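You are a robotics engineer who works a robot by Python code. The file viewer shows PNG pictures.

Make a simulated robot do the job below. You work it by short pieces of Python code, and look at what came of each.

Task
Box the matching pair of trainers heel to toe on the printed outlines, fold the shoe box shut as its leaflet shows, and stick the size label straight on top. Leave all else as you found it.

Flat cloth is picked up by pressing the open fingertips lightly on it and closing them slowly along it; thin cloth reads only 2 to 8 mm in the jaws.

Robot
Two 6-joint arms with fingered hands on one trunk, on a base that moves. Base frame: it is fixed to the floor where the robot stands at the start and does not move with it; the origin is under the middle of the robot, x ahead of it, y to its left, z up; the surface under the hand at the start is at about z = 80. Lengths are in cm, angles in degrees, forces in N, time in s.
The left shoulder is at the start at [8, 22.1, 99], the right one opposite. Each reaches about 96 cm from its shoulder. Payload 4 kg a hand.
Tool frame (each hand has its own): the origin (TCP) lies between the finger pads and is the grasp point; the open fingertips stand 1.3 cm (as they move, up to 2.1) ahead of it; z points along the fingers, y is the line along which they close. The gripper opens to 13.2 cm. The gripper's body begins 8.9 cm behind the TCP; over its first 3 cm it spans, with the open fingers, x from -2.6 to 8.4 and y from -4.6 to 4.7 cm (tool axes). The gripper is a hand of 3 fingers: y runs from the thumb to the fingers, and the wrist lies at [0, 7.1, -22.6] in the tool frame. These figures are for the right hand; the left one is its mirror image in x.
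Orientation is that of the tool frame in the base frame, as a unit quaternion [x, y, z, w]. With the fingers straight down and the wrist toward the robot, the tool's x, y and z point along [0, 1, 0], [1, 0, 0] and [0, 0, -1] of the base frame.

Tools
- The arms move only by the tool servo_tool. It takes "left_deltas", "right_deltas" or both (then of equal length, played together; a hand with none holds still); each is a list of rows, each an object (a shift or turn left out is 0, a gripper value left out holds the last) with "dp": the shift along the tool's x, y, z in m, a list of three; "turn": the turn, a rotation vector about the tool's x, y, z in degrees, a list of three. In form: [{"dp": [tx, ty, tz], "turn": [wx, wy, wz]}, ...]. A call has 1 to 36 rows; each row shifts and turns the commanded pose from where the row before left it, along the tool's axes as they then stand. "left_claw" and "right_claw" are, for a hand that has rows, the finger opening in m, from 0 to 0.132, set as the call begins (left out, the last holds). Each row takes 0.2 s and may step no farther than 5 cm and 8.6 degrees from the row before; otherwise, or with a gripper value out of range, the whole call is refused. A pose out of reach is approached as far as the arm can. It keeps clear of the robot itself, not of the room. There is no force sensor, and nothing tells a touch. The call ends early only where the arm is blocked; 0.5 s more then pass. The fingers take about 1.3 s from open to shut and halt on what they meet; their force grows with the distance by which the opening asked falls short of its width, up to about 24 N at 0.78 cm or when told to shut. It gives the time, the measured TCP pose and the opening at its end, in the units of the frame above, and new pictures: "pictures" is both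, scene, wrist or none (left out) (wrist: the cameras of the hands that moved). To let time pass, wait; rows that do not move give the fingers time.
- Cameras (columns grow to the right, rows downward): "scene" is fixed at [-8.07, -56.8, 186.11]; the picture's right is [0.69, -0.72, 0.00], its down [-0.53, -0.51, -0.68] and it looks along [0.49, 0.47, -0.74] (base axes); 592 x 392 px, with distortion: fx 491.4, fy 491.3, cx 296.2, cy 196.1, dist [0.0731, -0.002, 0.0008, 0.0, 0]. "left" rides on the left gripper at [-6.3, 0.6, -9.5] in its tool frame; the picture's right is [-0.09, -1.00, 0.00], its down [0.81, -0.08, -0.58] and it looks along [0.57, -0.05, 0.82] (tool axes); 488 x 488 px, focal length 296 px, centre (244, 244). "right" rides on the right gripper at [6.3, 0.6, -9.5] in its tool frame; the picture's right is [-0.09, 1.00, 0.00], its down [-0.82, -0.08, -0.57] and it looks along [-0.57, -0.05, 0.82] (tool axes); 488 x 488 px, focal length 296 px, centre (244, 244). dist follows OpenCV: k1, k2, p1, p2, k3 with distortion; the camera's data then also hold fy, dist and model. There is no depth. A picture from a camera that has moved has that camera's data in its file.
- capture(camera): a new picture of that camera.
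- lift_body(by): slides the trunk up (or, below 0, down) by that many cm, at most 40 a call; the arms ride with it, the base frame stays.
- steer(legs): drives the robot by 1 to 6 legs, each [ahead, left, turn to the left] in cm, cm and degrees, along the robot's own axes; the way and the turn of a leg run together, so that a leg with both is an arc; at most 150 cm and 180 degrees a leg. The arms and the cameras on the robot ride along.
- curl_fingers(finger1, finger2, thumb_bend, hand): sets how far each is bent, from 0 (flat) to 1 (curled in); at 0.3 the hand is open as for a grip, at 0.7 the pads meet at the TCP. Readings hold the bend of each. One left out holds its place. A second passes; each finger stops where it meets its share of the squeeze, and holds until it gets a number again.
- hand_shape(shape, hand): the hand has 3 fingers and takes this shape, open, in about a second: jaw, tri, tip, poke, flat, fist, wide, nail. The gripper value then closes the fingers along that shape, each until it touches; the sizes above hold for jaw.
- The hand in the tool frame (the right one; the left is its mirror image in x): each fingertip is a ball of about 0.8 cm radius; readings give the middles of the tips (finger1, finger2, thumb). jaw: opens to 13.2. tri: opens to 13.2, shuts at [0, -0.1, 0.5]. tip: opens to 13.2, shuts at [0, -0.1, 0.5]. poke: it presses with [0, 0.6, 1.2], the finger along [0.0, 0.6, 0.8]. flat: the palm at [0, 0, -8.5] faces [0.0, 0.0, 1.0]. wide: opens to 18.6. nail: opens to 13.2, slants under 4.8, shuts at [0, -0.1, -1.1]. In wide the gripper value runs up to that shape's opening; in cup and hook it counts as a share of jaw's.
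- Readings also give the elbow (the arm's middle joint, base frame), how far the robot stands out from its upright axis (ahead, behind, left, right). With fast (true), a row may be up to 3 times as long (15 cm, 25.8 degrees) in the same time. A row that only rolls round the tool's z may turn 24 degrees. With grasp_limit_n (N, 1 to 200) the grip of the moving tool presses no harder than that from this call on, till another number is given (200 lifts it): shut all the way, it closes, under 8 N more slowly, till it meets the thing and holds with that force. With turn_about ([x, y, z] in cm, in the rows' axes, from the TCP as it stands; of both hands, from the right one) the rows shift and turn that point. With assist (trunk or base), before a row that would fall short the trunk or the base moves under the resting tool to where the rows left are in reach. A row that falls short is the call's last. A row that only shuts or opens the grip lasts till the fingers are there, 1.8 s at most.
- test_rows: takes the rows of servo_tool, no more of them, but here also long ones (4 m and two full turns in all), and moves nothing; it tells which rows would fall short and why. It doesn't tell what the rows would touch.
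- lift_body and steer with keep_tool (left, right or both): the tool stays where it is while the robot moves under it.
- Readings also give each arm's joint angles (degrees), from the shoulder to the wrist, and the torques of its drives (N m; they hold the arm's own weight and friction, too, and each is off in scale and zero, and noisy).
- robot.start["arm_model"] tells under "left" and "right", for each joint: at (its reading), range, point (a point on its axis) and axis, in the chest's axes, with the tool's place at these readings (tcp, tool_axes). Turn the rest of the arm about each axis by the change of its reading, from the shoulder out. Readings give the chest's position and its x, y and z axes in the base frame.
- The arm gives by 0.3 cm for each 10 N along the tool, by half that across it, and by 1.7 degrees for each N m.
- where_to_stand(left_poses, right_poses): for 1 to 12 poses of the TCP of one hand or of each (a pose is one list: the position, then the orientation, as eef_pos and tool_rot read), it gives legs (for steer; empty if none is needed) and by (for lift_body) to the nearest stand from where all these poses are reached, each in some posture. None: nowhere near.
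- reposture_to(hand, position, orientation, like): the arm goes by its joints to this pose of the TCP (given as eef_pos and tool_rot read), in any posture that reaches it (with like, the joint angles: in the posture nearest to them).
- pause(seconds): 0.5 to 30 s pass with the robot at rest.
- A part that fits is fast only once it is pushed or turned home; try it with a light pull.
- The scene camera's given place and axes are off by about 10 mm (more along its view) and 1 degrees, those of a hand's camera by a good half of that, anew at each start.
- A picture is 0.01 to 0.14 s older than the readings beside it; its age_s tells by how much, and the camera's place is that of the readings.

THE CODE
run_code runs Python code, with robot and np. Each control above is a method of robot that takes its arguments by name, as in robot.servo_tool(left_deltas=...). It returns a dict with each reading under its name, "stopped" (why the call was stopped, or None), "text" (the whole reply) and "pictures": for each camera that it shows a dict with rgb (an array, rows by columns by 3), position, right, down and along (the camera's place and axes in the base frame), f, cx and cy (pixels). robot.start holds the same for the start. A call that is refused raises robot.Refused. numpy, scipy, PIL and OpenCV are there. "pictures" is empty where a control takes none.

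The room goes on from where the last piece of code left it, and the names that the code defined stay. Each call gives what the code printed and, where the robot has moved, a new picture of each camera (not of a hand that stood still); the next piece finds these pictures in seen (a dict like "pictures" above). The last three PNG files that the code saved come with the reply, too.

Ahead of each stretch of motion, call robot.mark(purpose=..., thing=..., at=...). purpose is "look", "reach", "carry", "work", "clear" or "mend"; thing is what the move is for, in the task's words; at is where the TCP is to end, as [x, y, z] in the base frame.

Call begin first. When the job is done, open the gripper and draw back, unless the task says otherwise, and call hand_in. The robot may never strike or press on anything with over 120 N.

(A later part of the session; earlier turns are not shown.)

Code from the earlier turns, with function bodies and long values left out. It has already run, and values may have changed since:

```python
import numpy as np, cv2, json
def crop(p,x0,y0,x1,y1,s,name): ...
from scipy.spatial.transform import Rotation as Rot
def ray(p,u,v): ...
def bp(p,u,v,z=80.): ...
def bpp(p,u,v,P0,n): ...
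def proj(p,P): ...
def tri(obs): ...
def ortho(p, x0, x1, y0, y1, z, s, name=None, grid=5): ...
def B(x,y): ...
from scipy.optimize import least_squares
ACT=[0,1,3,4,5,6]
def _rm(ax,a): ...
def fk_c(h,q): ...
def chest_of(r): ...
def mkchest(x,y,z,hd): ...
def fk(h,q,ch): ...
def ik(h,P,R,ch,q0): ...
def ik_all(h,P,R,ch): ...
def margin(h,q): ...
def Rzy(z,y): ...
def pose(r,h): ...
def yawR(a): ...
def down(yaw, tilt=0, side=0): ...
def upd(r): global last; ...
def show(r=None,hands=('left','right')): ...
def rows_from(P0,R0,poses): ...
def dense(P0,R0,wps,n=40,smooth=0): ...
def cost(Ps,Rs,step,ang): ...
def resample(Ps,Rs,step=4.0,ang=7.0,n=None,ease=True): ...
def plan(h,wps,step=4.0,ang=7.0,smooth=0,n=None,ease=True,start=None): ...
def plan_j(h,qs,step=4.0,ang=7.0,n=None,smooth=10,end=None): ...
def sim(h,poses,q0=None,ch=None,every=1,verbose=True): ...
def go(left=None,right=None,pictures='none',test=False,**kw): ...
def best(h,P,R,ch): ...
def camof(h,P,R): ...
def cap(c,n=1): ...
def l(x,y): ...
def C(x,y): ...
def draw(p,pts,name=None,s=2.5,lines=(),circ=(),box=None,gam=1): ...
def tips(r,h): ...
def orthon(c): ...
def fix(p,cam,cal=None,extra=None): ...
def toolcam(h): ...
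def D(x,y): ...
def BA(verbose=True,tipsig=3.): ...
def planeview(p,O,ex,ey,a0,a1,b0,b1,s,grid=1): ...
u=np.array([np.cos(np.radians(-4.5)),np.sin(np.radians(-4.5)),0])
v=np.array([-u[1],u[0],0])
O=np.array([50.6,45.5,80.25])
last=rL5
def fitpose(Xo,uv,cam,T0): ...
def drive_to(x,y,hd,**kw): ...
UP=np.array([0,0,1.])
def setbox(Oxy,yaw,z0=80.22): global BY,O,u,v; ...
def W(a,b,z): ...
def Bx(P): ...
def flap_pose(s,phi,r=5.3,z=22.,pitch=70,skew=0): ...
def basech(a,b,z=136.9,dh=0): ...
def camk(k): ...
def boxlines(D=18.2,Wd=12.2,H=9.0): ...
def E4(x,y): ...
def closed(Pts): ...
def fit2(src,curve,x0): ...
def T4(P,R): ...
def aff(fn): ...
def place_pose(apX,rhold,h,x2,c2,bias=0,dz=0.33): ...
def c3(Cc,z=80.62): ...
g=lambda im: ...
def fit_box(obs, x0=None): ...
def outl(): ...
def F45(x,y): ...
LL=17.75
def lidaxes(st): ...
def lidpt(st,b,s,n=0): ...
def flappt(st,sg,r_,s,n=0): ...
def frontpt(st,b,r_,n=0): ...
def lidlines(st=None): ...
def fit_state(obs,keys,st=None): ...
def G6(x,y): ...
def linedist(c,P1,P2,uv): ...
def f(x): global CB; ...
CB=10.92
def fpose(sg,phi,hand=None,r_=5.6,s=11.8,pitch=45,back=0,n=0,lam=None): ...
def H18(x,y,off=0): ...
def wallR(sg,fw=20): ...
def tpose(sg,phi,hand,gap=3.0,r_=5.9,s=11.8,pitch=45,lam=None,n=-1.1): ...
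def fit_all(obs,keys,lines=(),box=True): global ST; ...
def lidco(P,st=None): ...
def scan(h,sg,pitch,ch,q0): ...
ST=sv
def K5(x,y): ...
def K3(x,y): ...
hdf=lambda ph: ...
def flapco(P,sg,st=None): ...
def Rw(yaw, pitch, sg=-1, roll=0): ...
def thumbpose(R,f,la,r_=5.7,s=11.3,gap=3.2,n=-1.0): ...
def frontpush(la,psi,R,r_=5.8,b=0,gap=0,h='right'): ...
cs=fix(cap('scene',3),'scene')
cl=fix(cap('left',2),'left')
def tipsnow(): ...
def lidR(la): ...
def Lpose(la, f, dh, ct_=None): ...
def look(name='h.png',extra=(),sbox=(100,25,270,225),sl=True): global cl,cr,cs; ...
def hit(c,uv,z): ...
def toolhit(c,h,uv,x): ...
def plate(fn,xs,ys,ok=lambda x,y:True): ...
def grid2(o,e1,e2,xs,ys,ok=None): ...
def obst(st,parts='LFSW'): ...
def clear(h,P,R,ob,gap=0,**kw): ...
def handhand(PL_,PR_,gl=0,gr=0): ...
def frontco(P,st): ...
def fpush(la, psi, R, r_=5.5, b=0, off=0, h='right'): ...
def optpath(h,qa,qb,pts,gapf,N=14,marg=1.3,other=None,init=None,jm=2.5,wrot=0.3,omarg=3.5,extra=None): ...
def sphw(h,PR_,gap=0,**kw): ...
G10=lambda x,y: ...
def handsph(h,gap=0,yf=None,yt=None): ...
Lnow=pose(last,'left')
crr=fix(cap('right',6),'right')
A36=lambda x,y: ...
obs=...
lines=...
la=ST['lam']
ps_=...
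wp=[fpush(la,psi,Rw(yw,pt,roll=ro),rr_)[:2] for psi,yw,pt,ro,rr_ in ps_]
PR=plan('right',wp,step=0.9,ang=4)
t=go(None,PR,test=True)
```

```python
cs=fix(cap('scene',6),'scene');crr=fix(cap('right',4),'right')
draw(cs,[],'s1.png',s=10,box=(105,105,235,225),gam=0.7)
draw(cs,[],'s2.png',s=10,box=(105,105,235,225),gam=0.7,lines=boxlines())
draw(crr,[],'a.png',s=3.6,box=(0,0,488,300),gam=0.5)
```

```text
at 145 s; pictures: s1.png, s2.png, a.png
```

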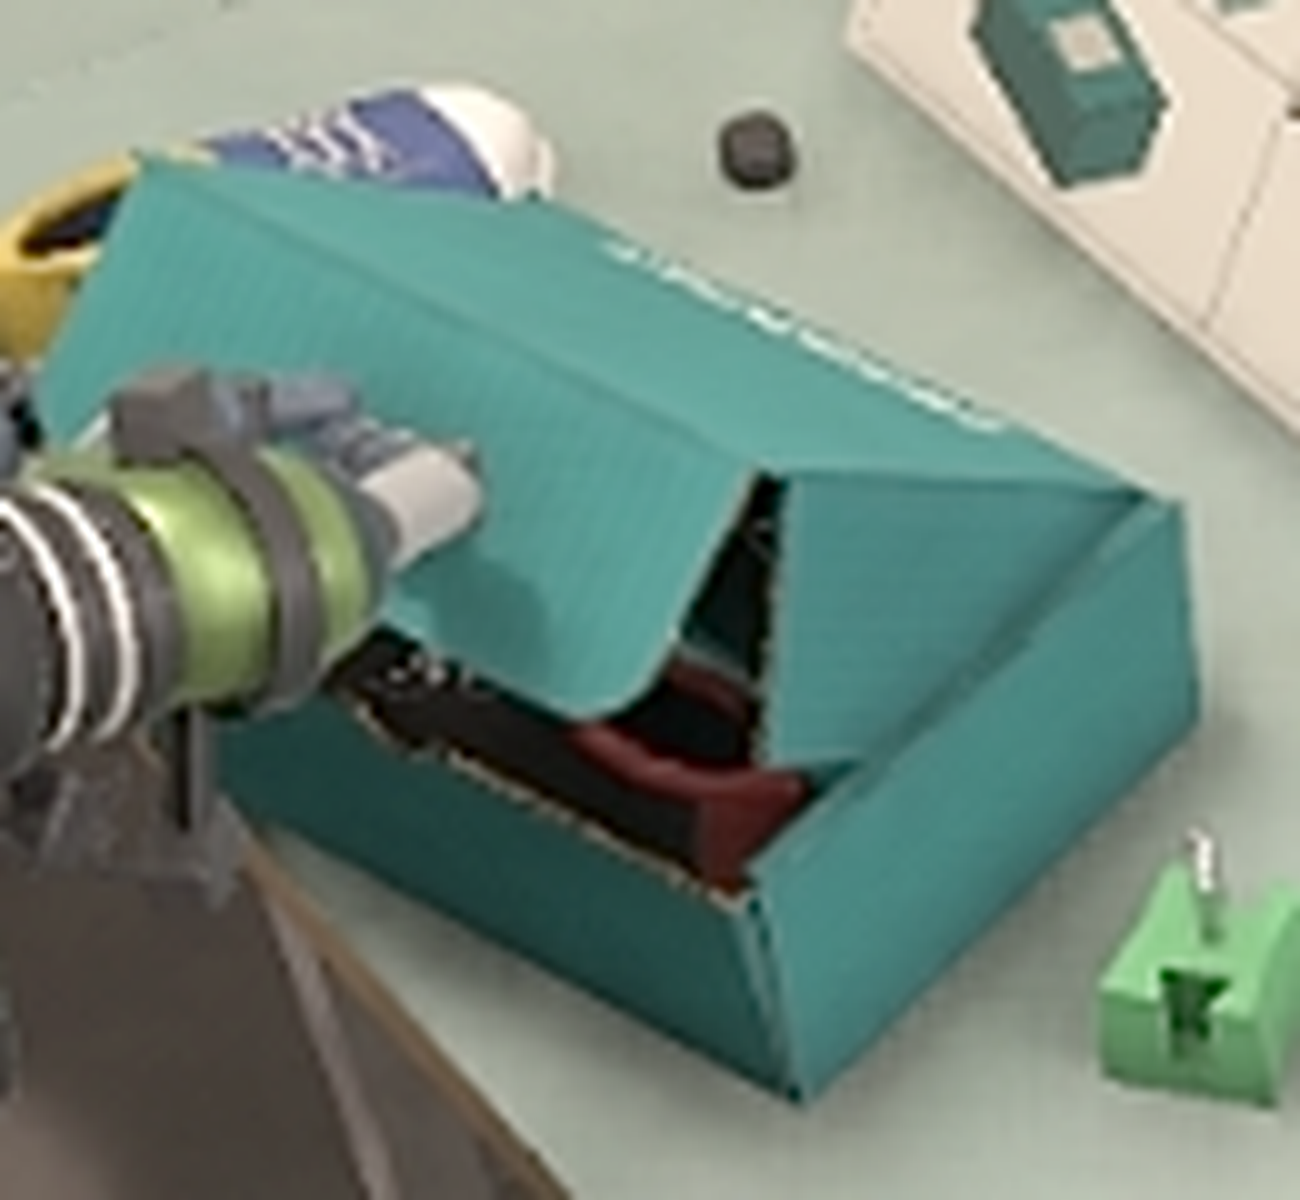

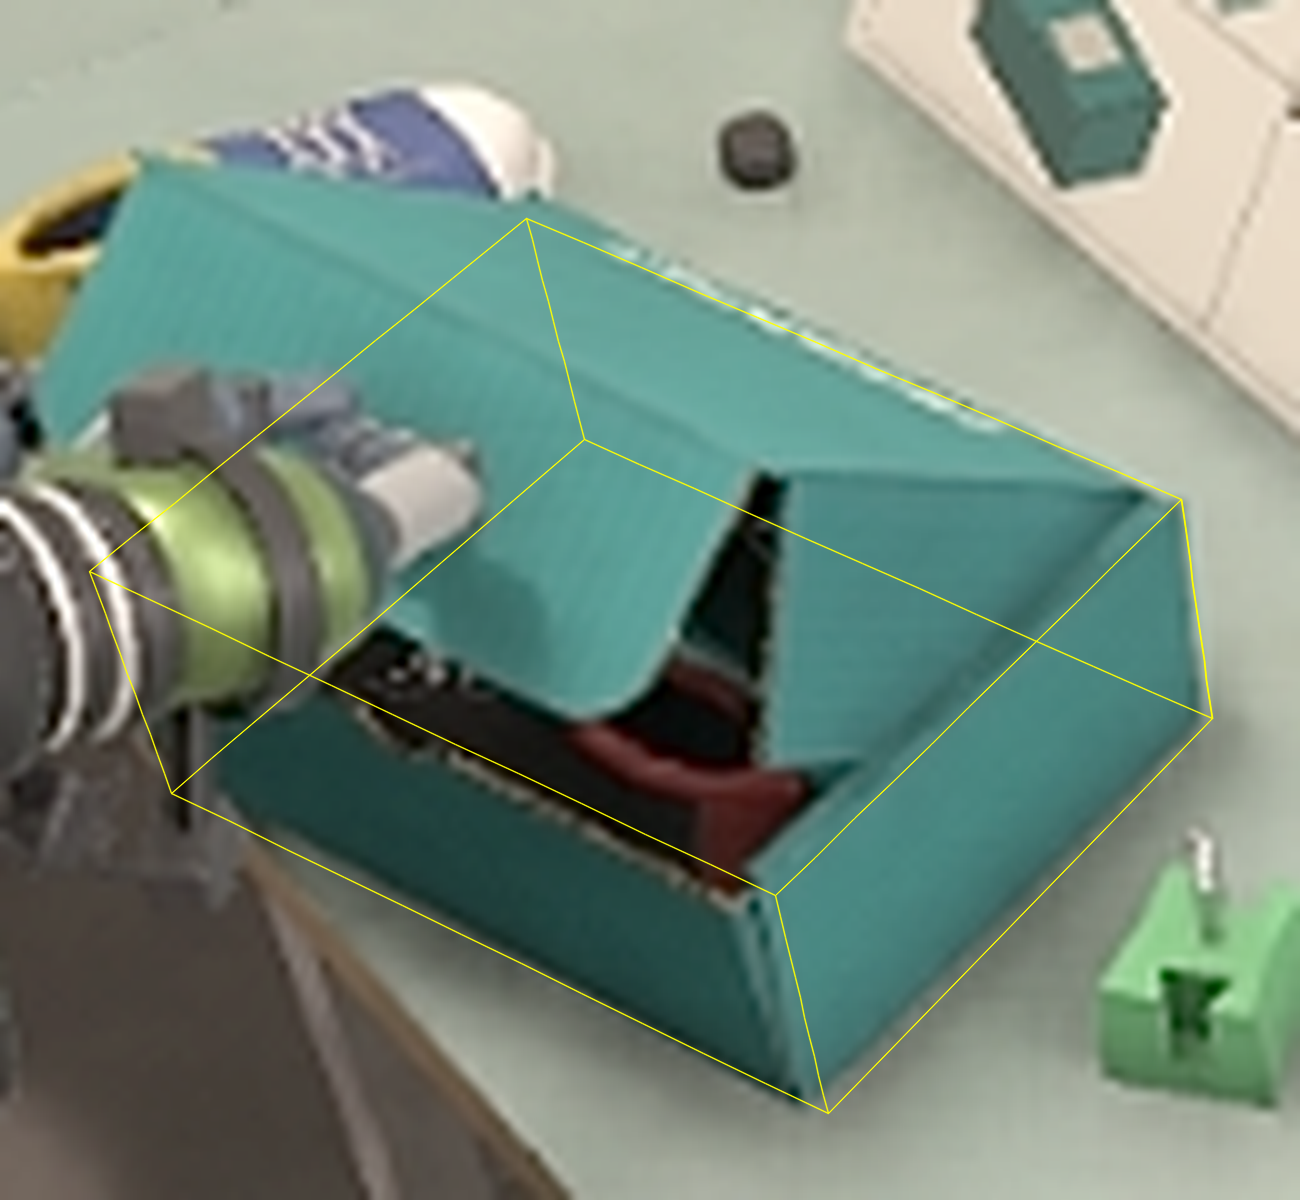

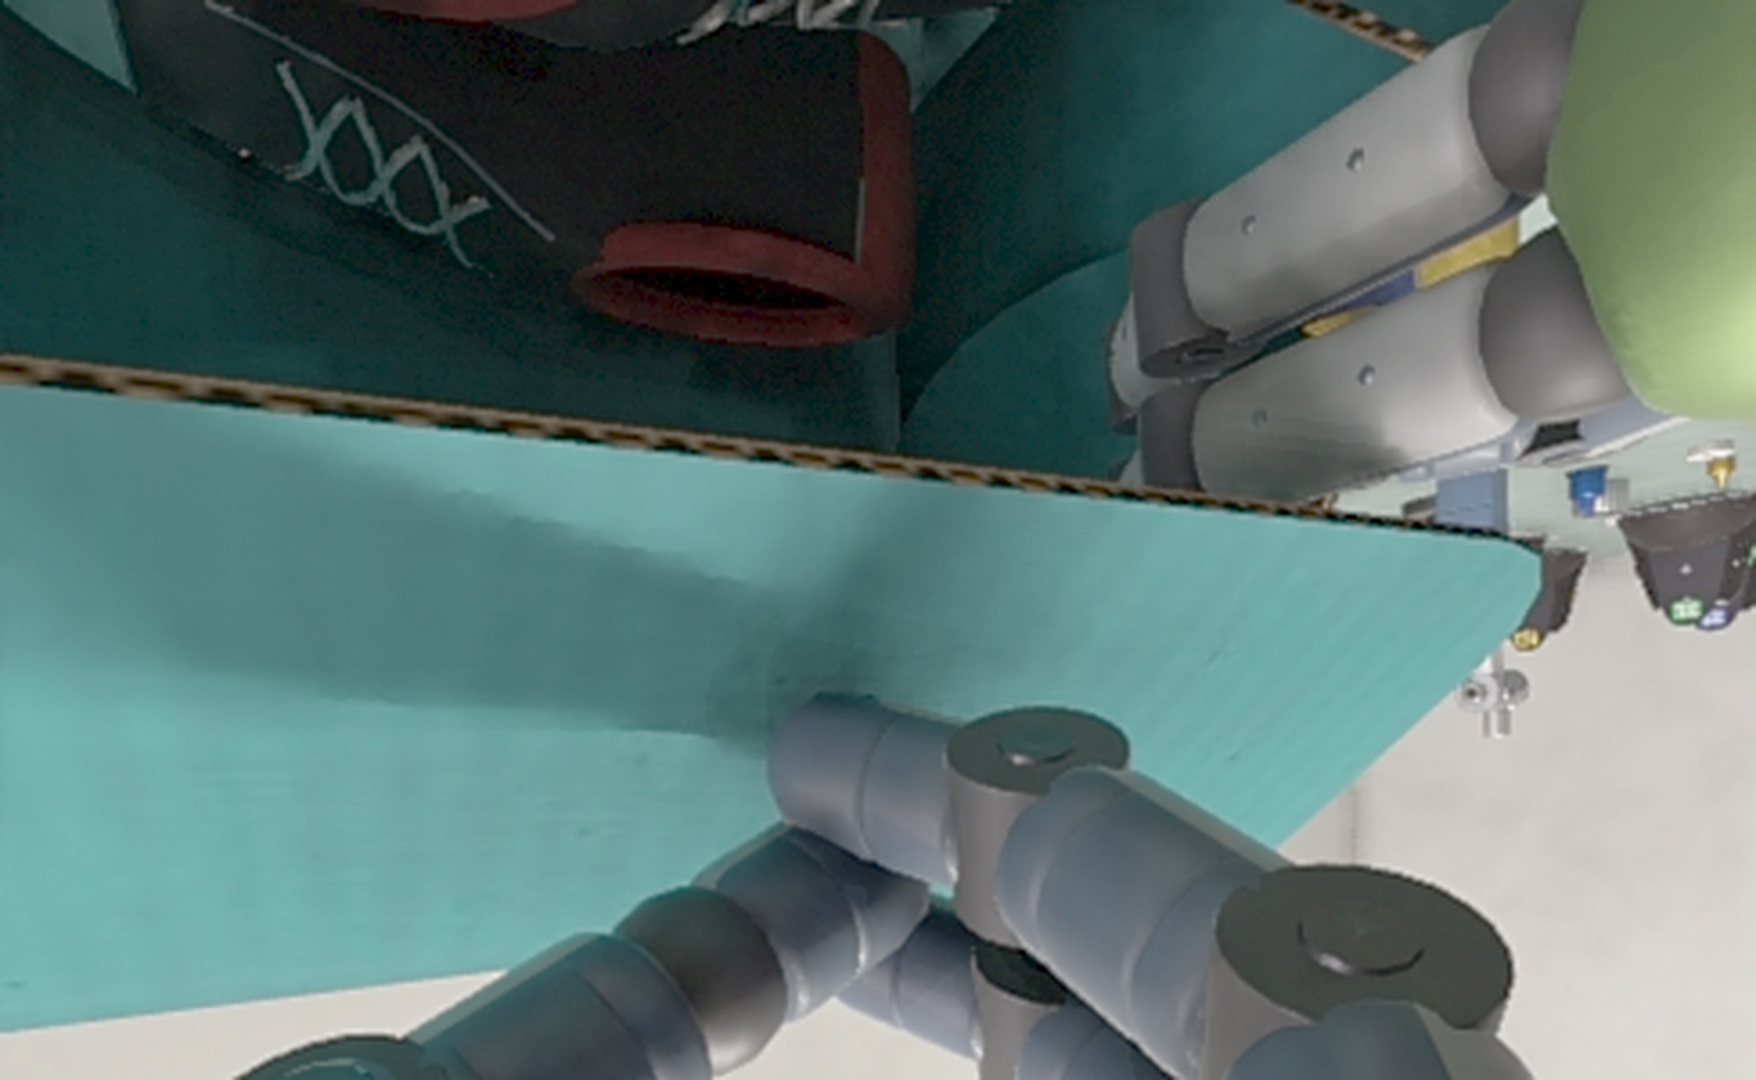

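```python
def fit6(obs,lines,keys,x0=None,prior=(0.02,0.02,0.3,0.02,0.05,0.05)):
    piv=W(-9,-12.2,0)
    def TT(x):
        Rr=Rot.from_rotvec(np.radians(x[3])*UP+np.radians(x[4])*u+np.radians(x[5])*v).as_matrix()
        return lambda p:(np.array(p)-piv)@Rr.T+piv+x[0]*u+x[1]*v+x[2]*UP
    def f(x):
        T=TT(x);st=dict(ST,**dict(zip(keys,x[6:])))
        res=[(proj(c,T(fn(st)))[0]-[a,b])*(2 if 'dist' in c else 1) for c,fn,a,b in obs]+[[linedist(c,*[T(p) for p in fn(st)],(a,b))*(2 if 'dist' in c else 1)] for c,fn,a,b in lines]
        return np.concatenate(res+[x[:6]*np.array(prior)*10])
    r=least_squares(f,np.r_[np.zeros(6),[ST[k] for k in keys]],loss='soft_l1',f_scale=2.)
    print('da,db,dz,yaw,roll,pitch',r.x[:6].round(2),dict(zip(keys,r.x[6:].round(1))));print(r.fun[:-6].round(1))
    return TT(r.x),dict(ST,**dict(zip(keys,map(float,r.x[6:])))),r.x
obs=[(cs,lambda s:W(-18.1,-12.2,0.05),*G10(803,1103)),(cs,lambda s:W(-0.1,-12.2,0.05),*G10(1198,716)),(cs,lambda s:W(-0.1,-12.2,9.0),*G10(1182,503)),(cs,lambda s:W(-0.1,12.0,9.05),*G10(535,190)),
(cs,lambda s:lidpt(s,-CB,17.3),*G10(785,474)),(cs,lambda s:lidpt(s,CB,LL,-0.1),*G10(143,160)),(cs,lambda s:flappt(s,-1,8.12,13.9),*G10(765,763)),
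(cl,lambda s:frontpt(s,10.5,0.2,0.1),*H18(423,675,0))]
lines=[(cs,lambda s:(W(-18.2,-12,0.05),W(-18.2,12,0.05)),*G10(*p)) for p in [(300,835),(500,942),(700,1050)]]+[(crr,lambda s:(frontpt(s,-8,7.8),frontpt(s,8,7.8)),*A36(*p)) for p in [(0,368),(600,436),(1200,502),(1450,530)]]
lines+=[(crr,lambda s:(frontpt(s,-8,-0.1,-0.15),frontpt(s,8,-0.1,-0.15)),*A36(*p)) for p in [(0,1032),(490,973)]]+[(crr,lambda s:(frontpt(s,10.5,1,-0.15),frontpt(s,10.5,5,-0.15)),*A36(*p)) for p in [(1290,835),(1480,655)]]
lines+=[(cs,lambda s:(frontpt(s,-8,7.8),frontpt(s,8,7.8)),*G10(*p)) for p in [(400,632),(550,710)]]+[(cl,lambda s:(frontpt(s,-8,7.8),frontpt(s,8,7.8)),*H18(*p,0)) for p in [(20,860),(300,862)]]
T6,st6,x6=fit6(obs,lines,['lam','psi'])
# fingertip places in the tilted box's own frame
o6=T6(W(0,0,0));M6=np.stack([T6(W(1,0,0))-o6,T6(W(0,1,0))-o6,T6(W(0,0,1))-o6],1)
un=lambda p:np.array([W(*x) for x in (np.atleast_2d(p)-o6)@M6])
print('right tips on flap',frontco(un(tips(last,'right')),st6).round(2).tolist());print('left tips',flapco(un(tips(last,'left')),1,st6).round(2).tolist())
print('corners z',[round(T6(W(a,b,0))[2]-O[2],2) for a,b in [(0,12.2),(-18.2,12.2),(-18.2,-12.2),(0,-12.2)]])
print('front wall top, left cam',[Bx(un(bp(cl,*H18(*px,0),T6(W(-18.8,b,8.95))[2]))[0]) for px,b in [((690,528),11.7),((0,473),4)]])
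```

```text
da,db,dz,yaw,roll,pitch [-0.17  0.48  0.   -1.46  2.07  0.28] {'lam': np.float64(51.4), 'psi': np.float64(77.6)}
[ 0.6  0.   0.4  1.  -0.6  0.6  0.4  0.4 -1.   0.3 -1.9 -1.3  0.6 -0.   0.   1.1 -0.9 -0.4 -0.2 -0.2  0.2 -0.   0.   0.2  0.6  0.4  0.2 -1.1 -1.  -0.6  0.6]
right tips on flap [[-0.49, 5.03, -0.97], [0.26, 3.1, -2.02], [-0.44, 4.04, -1.66]]
left tips [[6.38, 11.16, 0.79], [4.49, 12.69, 0.65], [5.6, 11.99, -0.8]]
corners z [np.float64(0.83), np.float64(0.93), np.float64(0.05), np.float64(-0.05)]
front wall top, left cam [array([-18.83,  11.92,   8.94]), array([-18.96,   4.51,   8.93])]
at 145 s; pictures: none, as the robot has not moved
```

```python
Oold,BYold=O.copy(),BY
# flat pose of the box once its left side is down: keep the right bottom edge
pr=T6(W(0,-12.2,0));pf=T6(W(-18.2,-12.2,0));ny=np.degrees(np.arctan2(*(pr-pf)[[1,0]]))
vn=yawR(ny)@np.array([0,1,0.]);setbox((pr+12.2*vn)[:2],ny);ST=dict(st6);print(O,BY)
Mn=np.stack([u,v,UP],1);Rg=Mn@M6.T
flat=lambda PR_:(O+Rg@(PR_[0]-o6),Rg@PR_[1])
Lf=flat(pose(last,'left'));Rf=flat(pose(last,'right'))
print('shift',Lf[0]-pose(last,'left')[0],Rf[0]-pose(last,'right')[0],Bx(Lf[0]),Bx(Rf[0]))
FWA=-18.75
for psi in (77.6,82,86):
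    print(psi,Bx(frontpt(dict(ST,psi=psi),0,7.8)),clear('left',*Lf,obst(dict(ST,psi=psi),'FW'),yf=-0.1,yt=1.64))
ob=obst(dict(ST,psi=80,fL=88.5))
for bk,dn,lf in [(0,0,0),(1.5,0.2,0),(3,0.4,0),(4.5,0.5,0.3),(5.5,0.5,2),(6,0.5,4),(6,0.5,6),(6,0.5,9)]:
    P=Lf[0]-Lf[1][:,2]*bk-UP*dn+v*lf;print(bk,dn,lf,Bx(P),{k:x for k,x in clear('left',P,Lf[1],ob,2.4).items() if x[0]<3})
```

```text
[48.09 44.12 80.22] 13.32443645184165
shift [-0.18  0.43 -0.82] [-0.26  0.65 -0.47] [-13.12  10.08  12.48] [-18.37  -0.34  19.15]
77.6 [-20.16   0.    15.43] {'front': (0.39, 'f2.2'), 'walls': (1.25, 'f1.2')}
82 [-19.76  -0.    14.98] {'front': (-0.06, 'f2.2'), 'walls': (1.25, 'f1.2')}
86 [-19.38  -0.    14.6 ] {'front': (-0.34, 'f2.2'), 'walls': (1.25, 'f1.2')}
0 0 0 [-13.12  10.08  12.48] {'front': (0.12, 'f2.2'), 'flap+1': (0.19, 'th'), 'walls': (1.32, 'f1.2')}
1.5 0.2 0 [-14.62  10.    12.26] {'front': (0.27, 'f2.2'), 'flap+1': (0.08, 'th'), 'walls': (1.16, 'f1.2')}
3 0.4 0 [-16.11   9.92  12.03] {'front': (0.52, 'f2.1'), 'flap+1': (-0.03, 'th'), 'walls': (1.05, 'f1.1')}
4.5 0.5 0.3 [-17.61  10.14  11.91] {'front': (0.74, 'f2.1'), 'flap+1': (0.74, 'th'), 'walls': (1.05, 'f1.1')}
5.5 0.5 2 [-18.61  11.79  11.89] {'front': (0.86, 'f2.1'), 'flap+1': (1.53, 'f1'), 'walls': (1.01, 'f1.0')}
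6 0.5 4 [-19.11  13.76  11.89] {'front': (1.27, 'f2.1'), 'flap+1': (1.65, 'f1'), 'walls': (1.0, 'f1.0')}
6 0.5 6 [-19.11  15.76  11.89] {'front': (2.38, 'f2.1'), 'flap+1': (2.67, 'f1'), 'walls': (1.35, 'f1.0')}
6 0.5 9 [-19.11  18.76  11.89] {}
at 145 s; pictures: none, as the robot has not moved
```

```python
robot.mark(purpose='clear',thing='left side flap of the shoe box',at=Lf[0].tolist())
r=go(plan('left',[Lf],n=3),plan('right',[Rf],n=3));print(r['stopped'])
r=upd(robot.servo_tool(left_deltas=[{'dp':[0,0,0],'turn':[0,0,0]}]*4,left_claw=0.026));print(r['stopped']);show();ST['fL']=88.5
look()
print(frontco(tips(last,'right'),ST).round(2).tolist(),last['left_fingertips'])
```

```text
None
None
left P [33.04, 50.67, 92.63] z [0.96, 0.28, 0.01] y [0.28, -0.96, 0.07] w 2.6 q [ -54.2  -18.8  103.1  -86.8 -100.2    9.8]
right P [30.04, 39.56, 99.36] z [0.63, 0.6, -0.49] y [-0.7, 0.71, -0.03] w 0.01 q [-57.8 -25.  136.2 -62.1 -77.9 -49.5]
base [-8.61, 31.99, 10.0] chest [-8.67, 31.93, 136.87] t 148.4
[[-0.42, 5.24, -1.12], [0.32, 3.29, -2.16], [-0.37, 4.24, -1.8]] [[-1.18, 2.11, 0.54], [1.17, 2.05, 0.62], [-0.04, -2.15, 0.36]]
at 148 s; pictures: scene, right, left, h.png, s2.png
```

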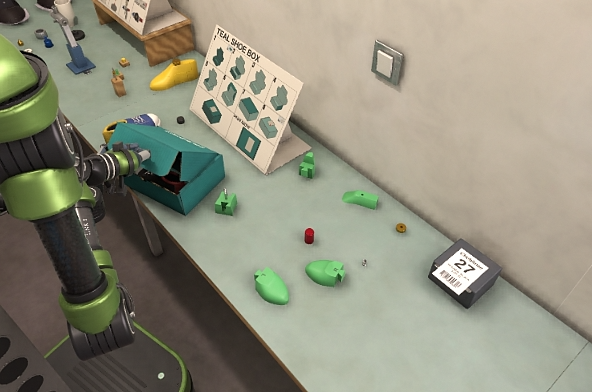

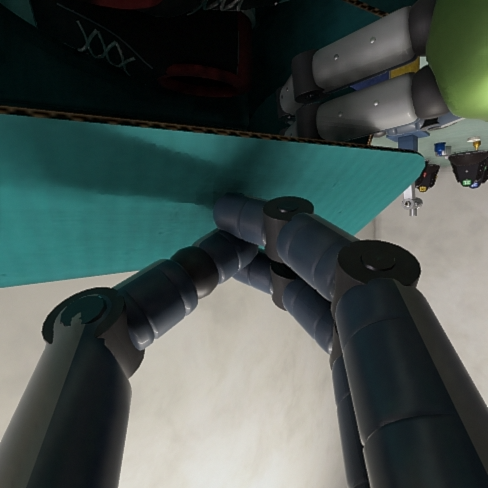

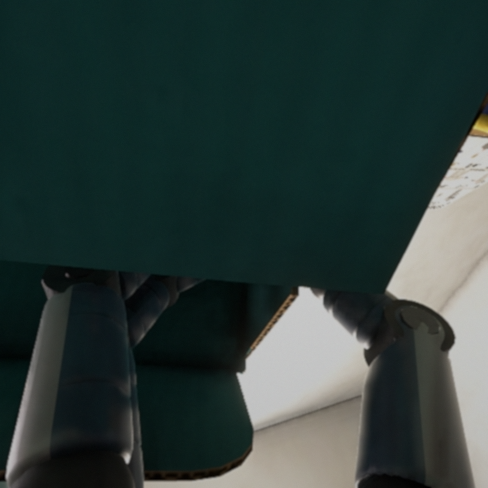

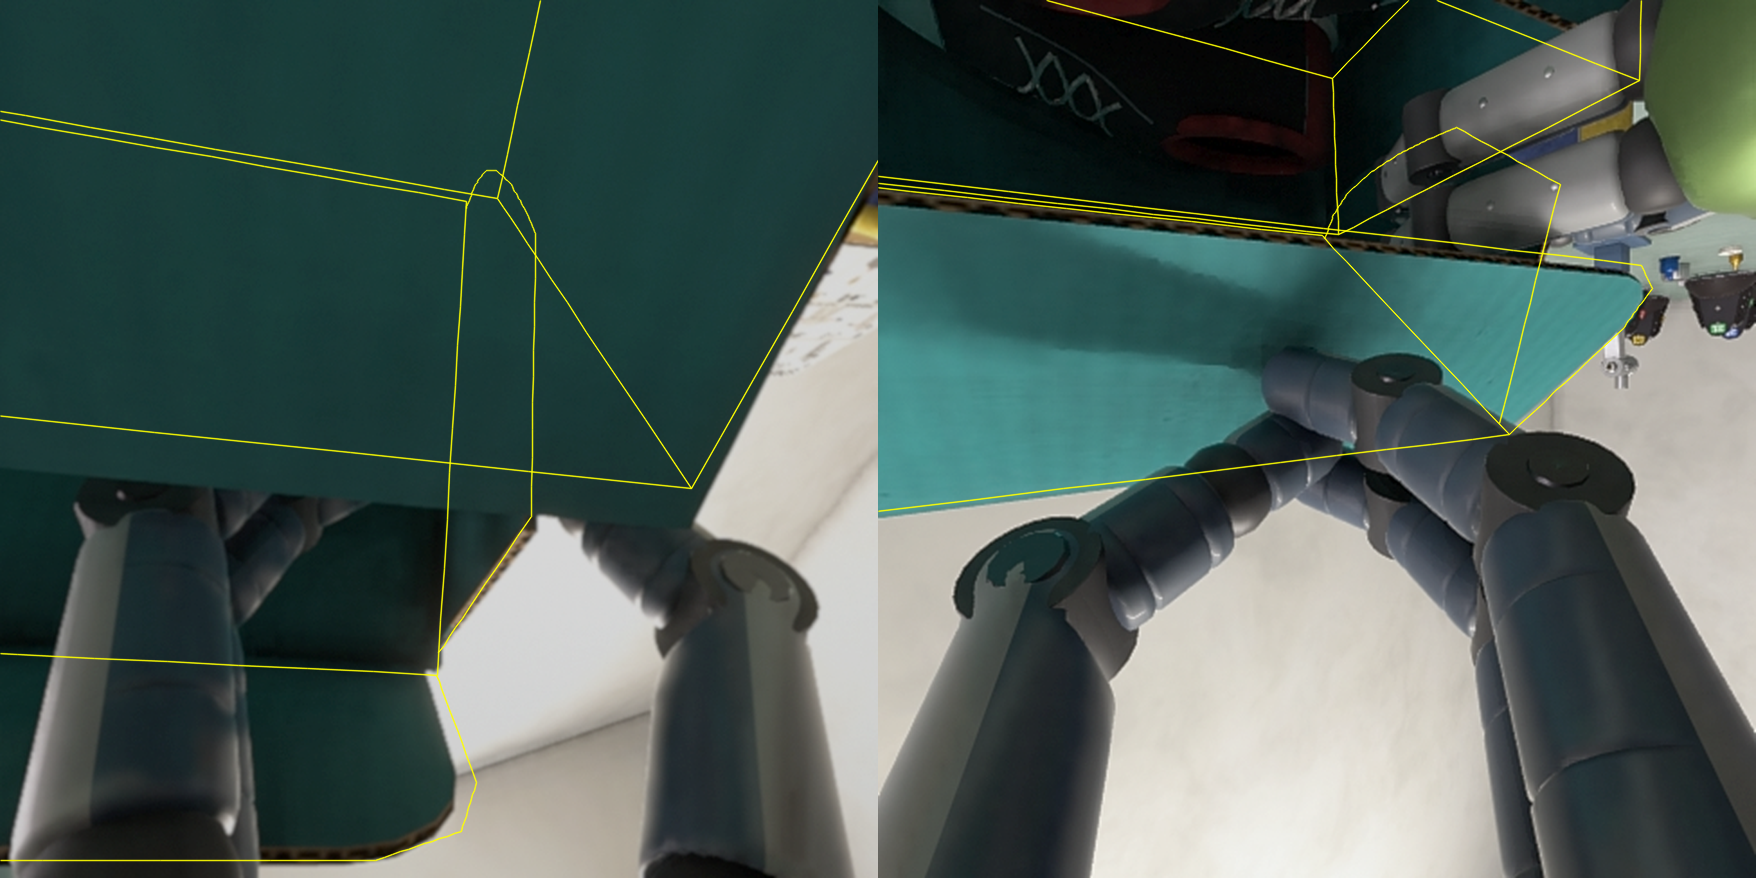

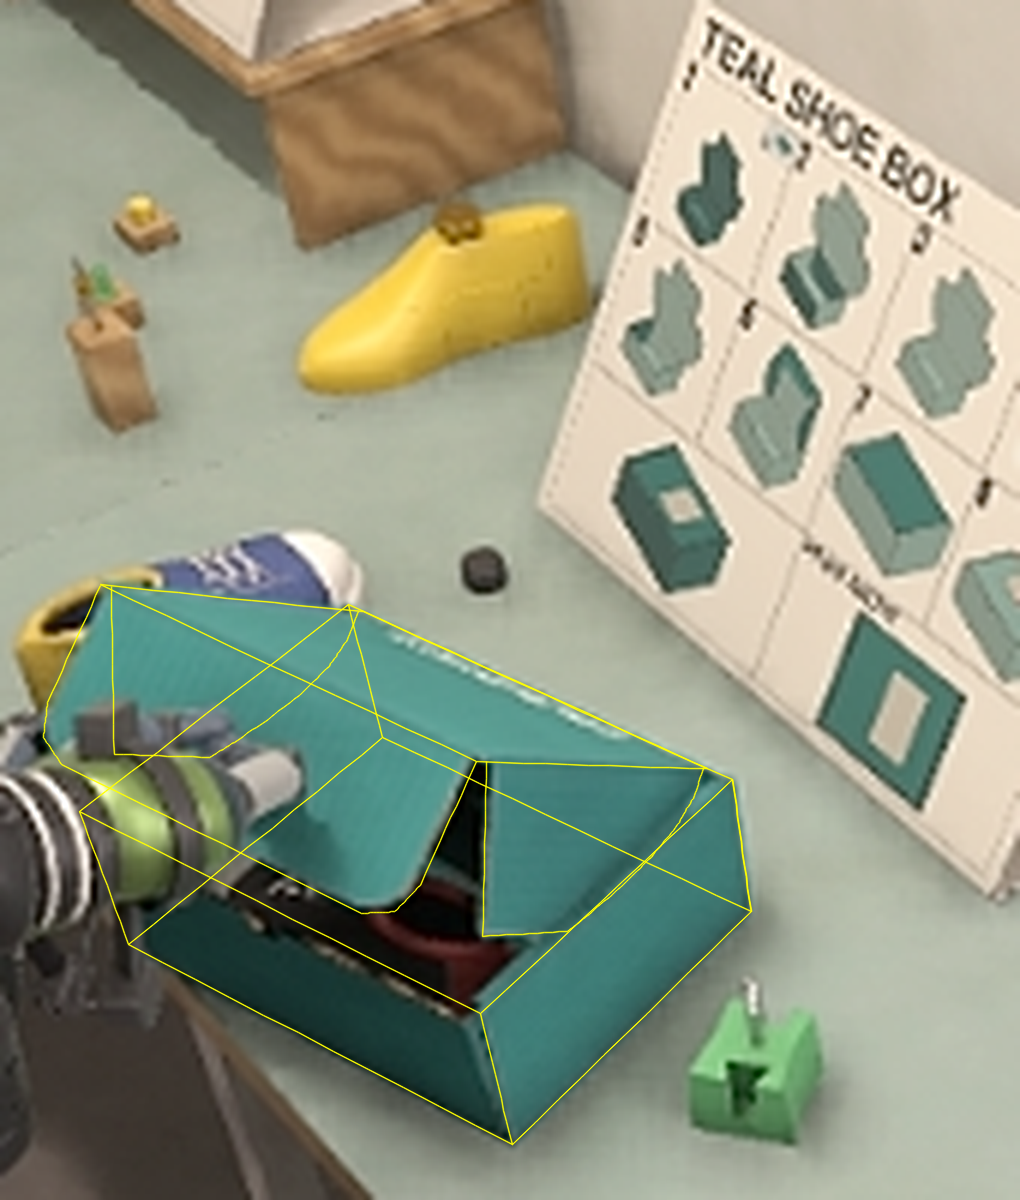

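```python
ST.update(lam=51.2,psi=76.6);ch=chest_of(last)
def lpush(la,R,b=1.0,s=14,off=0,h='left',gap=2.6):
    st=dict(ST,lam=la);S,nm=handsph(h,gap);nn=lidaxes(st)[2]
    P=lidpt(st,b,s)-R@S[0,:3];c=lidco(S[:,:3]@R.T+P,st)
    over=np.hypot(np.maximum(c[:,1]-LL,0),np.maximum(abs(c[:,0])-11,0));k=over<S[:,3]+0.15
    pen=np.where(k,c[:,2]+np.sqrt(np.maximum((S[:,3]+0.15)**2-over**2,0)),-99);i=pen.argmax()
    return P-nn*(pen[i]+off),R,(nm[i],c[i,:2].round(2).tolist())
PL0,RL0=pose(last,'left');Rnow=pose(last,'right')
e1=(PL0-RL0[:,2]*4.3-UP*0.3+v*0.45,RL0);e2=(PL0-RL0[:,2]*5.4-UP*0.3+v*3.0,RL0);e3=(PL0-RL0[:,2]*5.4+v*6.5,yawR(-6)@RL0)
ob=obst(ST);q0=np.array(last['left_joint angles'])
for P,R in plan('left',[e1,e2,e3],step=1.5,smooth=0.8):
    q0,e=ik('left',P,R,ch,q0);print(Bx(P),q0[ACT],{k:x for k,x in clear('left',P,R,ob,2.6).items() if x[0]<3},handhand((P,R),Rnow,2.6,0))
qa=q0
for yw,pt in [(-55,55),(-65,52),(-75,50)]:
    for la in (52,66,78,90):
        P,R,inf=lpush(la,Rw(yw,pt,sg=1));q1,e=ik('left',P,R,ch,[-25,-5,0,133,-20,-80,-115]);print(yw,pt,la,Bx(P),inf,q1[ACT],handhand((P,R),Rnow,2.6,0),clear('left',P,R,obst(dict(ST,lam=la,psi=100),'W'),2.6))
print(Bx(np.array([34,63,88])),Bx(np.array([53,63,88])),Bx(np.array([34,71,88])))
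```

```text
[-13.87   9.88  12.35] [ -55.35  -19.27  103.1   -86.46 -101.37   10.21] {'front': (0.59, 'f2.2'), 'flap+1': (0.08, 'th'), 'walls': (1.25, 'f1.2')} (5.0, 'f2.2', 'f1.0')
[-15.34   9.96  12.23] [ -58.26  -20.42  103.73  -85.97 -104.22   10.93] {'front': (0.7, 'f2.2'), 'flap+1': (0.12, 'th'), 'walls': (1.21, 'f1.1')} (4.8, 'f2.2', 'f1.1')
[-16.81  10.05  12.11] [ -61.34  -21.49  104.29  -85.39 -107.23   11.7 ] {'front': (0.84, 'f2.1'), 'flap+1': (0.34, 'th'), 'walls': (1.21, 'f1.1')} (4.9, 'f2.2', 'f1.1')
[-17.85  11.01  12.06] [ -62.71  -23.39  105.49  -84.94 -108.53   12.56] {'front': (0.99, 'f2.1'), 'flap+1': (1.64, 'th'), 'walls': (1.2, 'f1.0')} (5.8, 'f2.2', 'f1.1')
[-18.39  12.39  12.06] [ -62.53  -25.72  106.98  -84.74 -108.04   13.39] {'front': (1.04, 'f2.1'), 'flap+1': (1.08, 'f1'), 'walls': (1.2, 'f1.0')} (6.9, 'f2.2', 'f1.1')
[-18.53  13.85  12.16] [ -60.82  -28.99  109.05  -85.09 -104.31   14.3 ] {'front': (1.25, 'f2.1'), 'flap+1': (1.12, 'f1'), 'walls': (1.29, 'f1.0')} (8.3, 'f2.2', 'f1.1')
[-18.53  15.32  12.29] [-57.92 -32.47 111.07 -85.87 -98.88  15.36] {'front': (1.97, 'f2.1'), 'flap+1': (1.93, 'f1'), 'walls': (1.5, 'f1.0')} (9.7, 'f2.2', 'f1.1')
[-18.53  16.06  12.35] [-56.07 -34.17 111.98 -86.43 -95.78  15.96] {'front': (2.44, 'f2.1'), 'flap+1': (2.49, 'f1'), 'walls': (1.8, 'f1.0')} (10.4, 'f2.2', 'f1.1')
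-55 55 52 [-8.55  1.63 19.72] ('f1.1', [0.99, 16.35]) [ -24.95   -2.34  132.34  -22.29  -83.32 -110.63] (2.9, 'f1.1', 'f2') {'walls': (11.41, 'th')}
-55 55 66 [-10.51   1.63  16.91] ('f1', [1.0, 14.0]) [ -26.78   -7.47  132.11  -23.94  -78.97 -107.14] (0.5, 'f1.2', 'f2') {'walls': (8.26, 'f1.0')}
-55 55 78 [-11.61   1.63  14.19] ('f1', [1.0, 14.0]) [ -27.9   -11.    130.36  -25.26  -74.56 -104.  ] (0.1, 'f2.2', 'f2') {'walls': (5.44, 'f1.0')}
-55 55 90 [-12.11   1.63  11.3 ] ('f1', [1.0, 14.0]) [ -28.44  -13.4   127.32  -26.4   -69.87 -101.05] (1.0, 'f2.2', 'f1') {'walls': (2.87, 'f1.1')}
-65 52 52 [-8.47  1.31 19.79] ('f1.1', [1.37, 16.32]) [ -19.54   -3.33  132.15   -9.51  -76.83 -120.14] (3.3, 'f1.1', 'f2') {'walls': (11.36, 'th')}
-65 52 66 [-10.46   1.31  16.94] ('f1', [1.0, 14.0]) [ -21.09   -8.6   131.93  -11.04  -71.66 -117.84] (1.1, 'f2.2', 'f2') {'walls': (8.25, 'f1.0')}
-65 52 78 [-11.55   1.31  14.22] ('f1', [1.0, 14.0]) [ -22.02  -12.12  130.15  -12.23  -66.62 -115.85] (0.3, 'f2.2', 'f2') {'walls': (5.41, 'f1.0')}
-65 52 90 [-12.06   1.31  11.33] ('f1', [1.0, 14.0]) [ -22.48  -14.46  127.04  -13.21  -61.4  -114.07] (1.4, 'f2.2', 'f1') {'walls': (2.83, 'f1.1')}
-75 50 52 [-8.47  0.97 19.8 ] ('f1.1', [1.73, 16.24]) [ -14.58   -2.6   130.4     3.78  -73.97 -131.12] (3.7, 'f1.1', 'f2') {'walls': (11.33, 'th')}
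-75 50 66 [-10.45   0.97  16.97] ('f1', [1.0, 14.0]) [ -15.77   -7.8   130.28    2.88  -68.61 -130.42] (1.3, 'f2.2', 'f2') {'walls': (8.25, 'f1.0')}
-75 50 78 [-11.54   0.97  14.24] ('f1', [1.0, 14.0]) [ -16.49  -11.28  128.55    2.34  -63.37 -130.  ] (0.7, 'f2.2', 'f2') {'walls': (5.42, 'f1.0')}
-75 50 90 [-12.05   0.97  11.35] ('f1', [1.0, 14.0]) [ -16.85  -13.56  125.46    2.13  -57.99 -129.87] (1.8, 'f2.2', 'f1') {'walls': (2.86, 'f1.1')}
[-9.36 21.62  7.78] [ 9.13 17.24  7.78] [-7.52 29.41  7.78]
at 148 s; pictures: none, as the robot has not moved
```

```python
e0=(PL0-RL0[:,2]*1.2-UP*0.15+v*0.5,RL0)
e1=(PL0-RL0[:,2]*4.3-UP*0.3+v*0.9,RL0);e2=(PL0-RL0[:,2]*5.4-UP*0.3+v*3.2,RL0);e3=(PL0-RL0[:,2]*5.2+v*6.5+UP*0.3,yawR(-7)@RL0)
qa=sim('left',plan('left',[e0,e1,e2,e3],step=1.5,smooth=0.8),verbose=False)[0]
hov=lpush(51.2,Rw(-65,52,sg=1),b=4,s=12.5,off=1.5)[:2];qb=ik('left',*hov,ch,[-20,-5,0,133,-10,-78,-120])[0];print(Bx(hov[0]),qb)
blue=np.array([[x,y,z] for x in np.arange(33,55,1.) for y in np.arange(62,73,1.) for z in (84,86,88.5)])
Rsp=sphw('right',Rnow)
ini=plan('left',[(W(-15,18.5,16),Rw(-25,15,sg=1)),(W(-10,14,21.5),Rw(-48,36,sg=1)),hov],n=10,ease=False,smooth=2.5,start=e3);qq=qa;I=[]
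for P,R in ini[:-1]: qq=ik('left',P,R,ch,qq)[0];I.append(qq[ACT])
Q,F=optpath('left',qa,qb,np.vstack(list(ob.values())+[blue]),lambda t:2.6,N=10,init=I,other=lambda t:Rsp,marg=2.0,jm=2.5)
for i,(P,R) in enumerate(F):
    print(i,Bx(P),Q[i],{k:x for k,x in clear('left',P,R,dict(ob,blue=blue),2.6).items() if x[0]<4},handhand((P,R),Rnow,2.6,0))
PL=plan('left',[e0,e1,e2,e3],step=2.0,smooth=0.8,ease=False)+plan('left',F[1:],step=3.5,ang=7.5,start=e3)
print(len(PL),go(PL,None,test=True))
```

```text
[-6.21  4.31 20.19] [ -12.95   -1.31    0.    130.75   -4.14  -76.84 -125.42]
0 [-18.33  16.07  12.65] [-54.89 -34.76 112.77 -86.91 -93.67  15.63] {'front': (2.24, 'f2.1'), 'flap+1': (2.39, 'f1'), 'walls': (2.04, 'f1.0')} (10.4, 'f2.2', 'f1.1')
1 [-16.58  16.67  14.47] [-43.48 -38.17 120.95 -86.   -77.61   4.16] {'front': (1.78, 'f2.1'), 'flap+1': (2.39, 'f1.0'), 'walls': (3.83, 'f1.0')} (10.6, 'f2.2', 'f1.1')
2 [-14.79  17.08  16.24] [-30.67 -39.4  127.91 -80.85 -61.07 -10.41] {'lid': (3.66, 'f2.0'), 'front': (2.21, 'f2.1'), 'flap+1': (2.49, 'f1.0')} (10.7, 'f2.2', 'f2.1')
3 [-12.95  17.19  17.92] [-19.25 -38.03 133.35 -68.82 -48.14 -30.5 ] {'lid': (2.34, 'f2.1'), 'front': (2.53, 'f2.1'), 'flap+1': (2.35, 'f2.1')} (11.0, 'f2.2', 'f2.1')
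4 [-11.14  16.92  19.47] [-11.05 -34.35 137.21 -50.39 -42.59 -55.56] {'lid': (2.02, 'f2.1'), 'front': (2.5, 'f2.1'), 'flap+1': (2.19, 'f2.1')} (11.5, 'f2.2', 'f2.1')
5 [-9.42 16.19 20.81] [ -6.12 -28.93 139.52 -32.14 -44.69 -79.23] {'lid': (2.05, 'f1.1'), 'front': (2.63, 'f1.1'), 'flap+1': (2.13, 'f1.1')} (12.0, 'f2.2', 'f2.1')
6 [-7.96 14.91 21.77] [ -3.83 -22.52 140.33 -19.07 -51.54 -96.77] {'lid': (2.09, 'f1.1'), 'front': (2.5, 'f1.1'), 'flap+1': (2.14, 'f1.1')} (12.1, 'f1.2', 'f2.1')
7 [-7.02 12.9  22.08] [  -4.24  -16.41  139.64  -11.93  -59.32 -107.77] {'lid': (2.08, 'f1.1'), 'front': (2.3, 'f1.1'), 'flap+1': (2.12, 'f1.1')} (11.4, 'f1.2', 'f2.1')
8 [-6.55 10.29 21.73] [  -6.5   -11.14  137.68   -8.19  -65.97 -115.03] {'lid': (2.15, 'f1.1'), 'front': (2.15, 'f1.1'), 'flap+1': (2.31, 'f1.1')} (10.1, 'f1.1', 'f2')
9 [-6.33  7.37 21.04] [  -9.6    -6.22  134.71   -5.88  -71.74 -120.63] {'lid': (1.89, 'f1.1'), 'front': (2.15, 'f1.1'), 'flap+1': (3.32, 'f1.1')} (8.3, 'f1.1', 'f2')
10 [-6.2   4.31 20.19] [ -12.95   -1.31  130.75   -4.14  -76.84 -125.42] {'lid': (1.5, 'f1.1'), 'front': (2.11, 'f1.1'), 'flap+1': (3.94, 'cam')} (6.8, 'f1.1', 'f2')
18 every row is in reach
left fingertips at the last pose, as now bent (base frame): [[39.1, 46.1, 99.4], [40.2, 44.6, 100.9], [43.0, 48.1, 100.2]]
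at 148 s; pictures: scene
```

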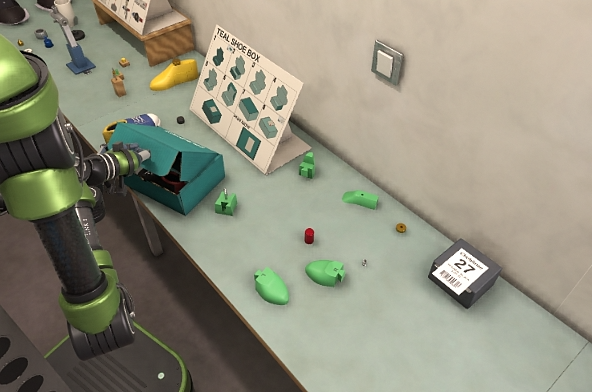

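```python
robot.mark(purpose='reach',thing='lid of the shoe box',at=hov[0].tolist())
r=go(PL,None);print(r['stopped']);show()
look()
print(frontco(tips(last,'right'),ST).round(2).tolist(),lidco(tips(last,'left')).round(2).tolist())
```

```text
None
left P [41.15, 46.87, 100.45] z [0.39, -0.48, -0.79] y [-0.78, -0.62, -0.0] w 2.59 q [ -13.1   -1.6  131.3   -4.4  -76.8 -125.2]
right P [30.26, 39.44, 99.29] z [0.63, 0.61, -0.49] y [-0.7, 0.71, -0.03] w 0.01 q [-57.8 -25.  136.1 -62.1 -77.9 -49.5]
base [-8.61, 31.99, 10.0] chest [-8.61, 31.94, 136.95] t 152.6
[[-0.58, 5.2, -0.84], [0.16, 3.28, -1.91], [-0.54, 4.22, -1.54]] [[3.92, 12.43, -2.61], [2.22, 12.63, -4.23], [5.02, 9.7, -5.9]]
at 153 s; pictures: scene, left, h.png, s2.png
```

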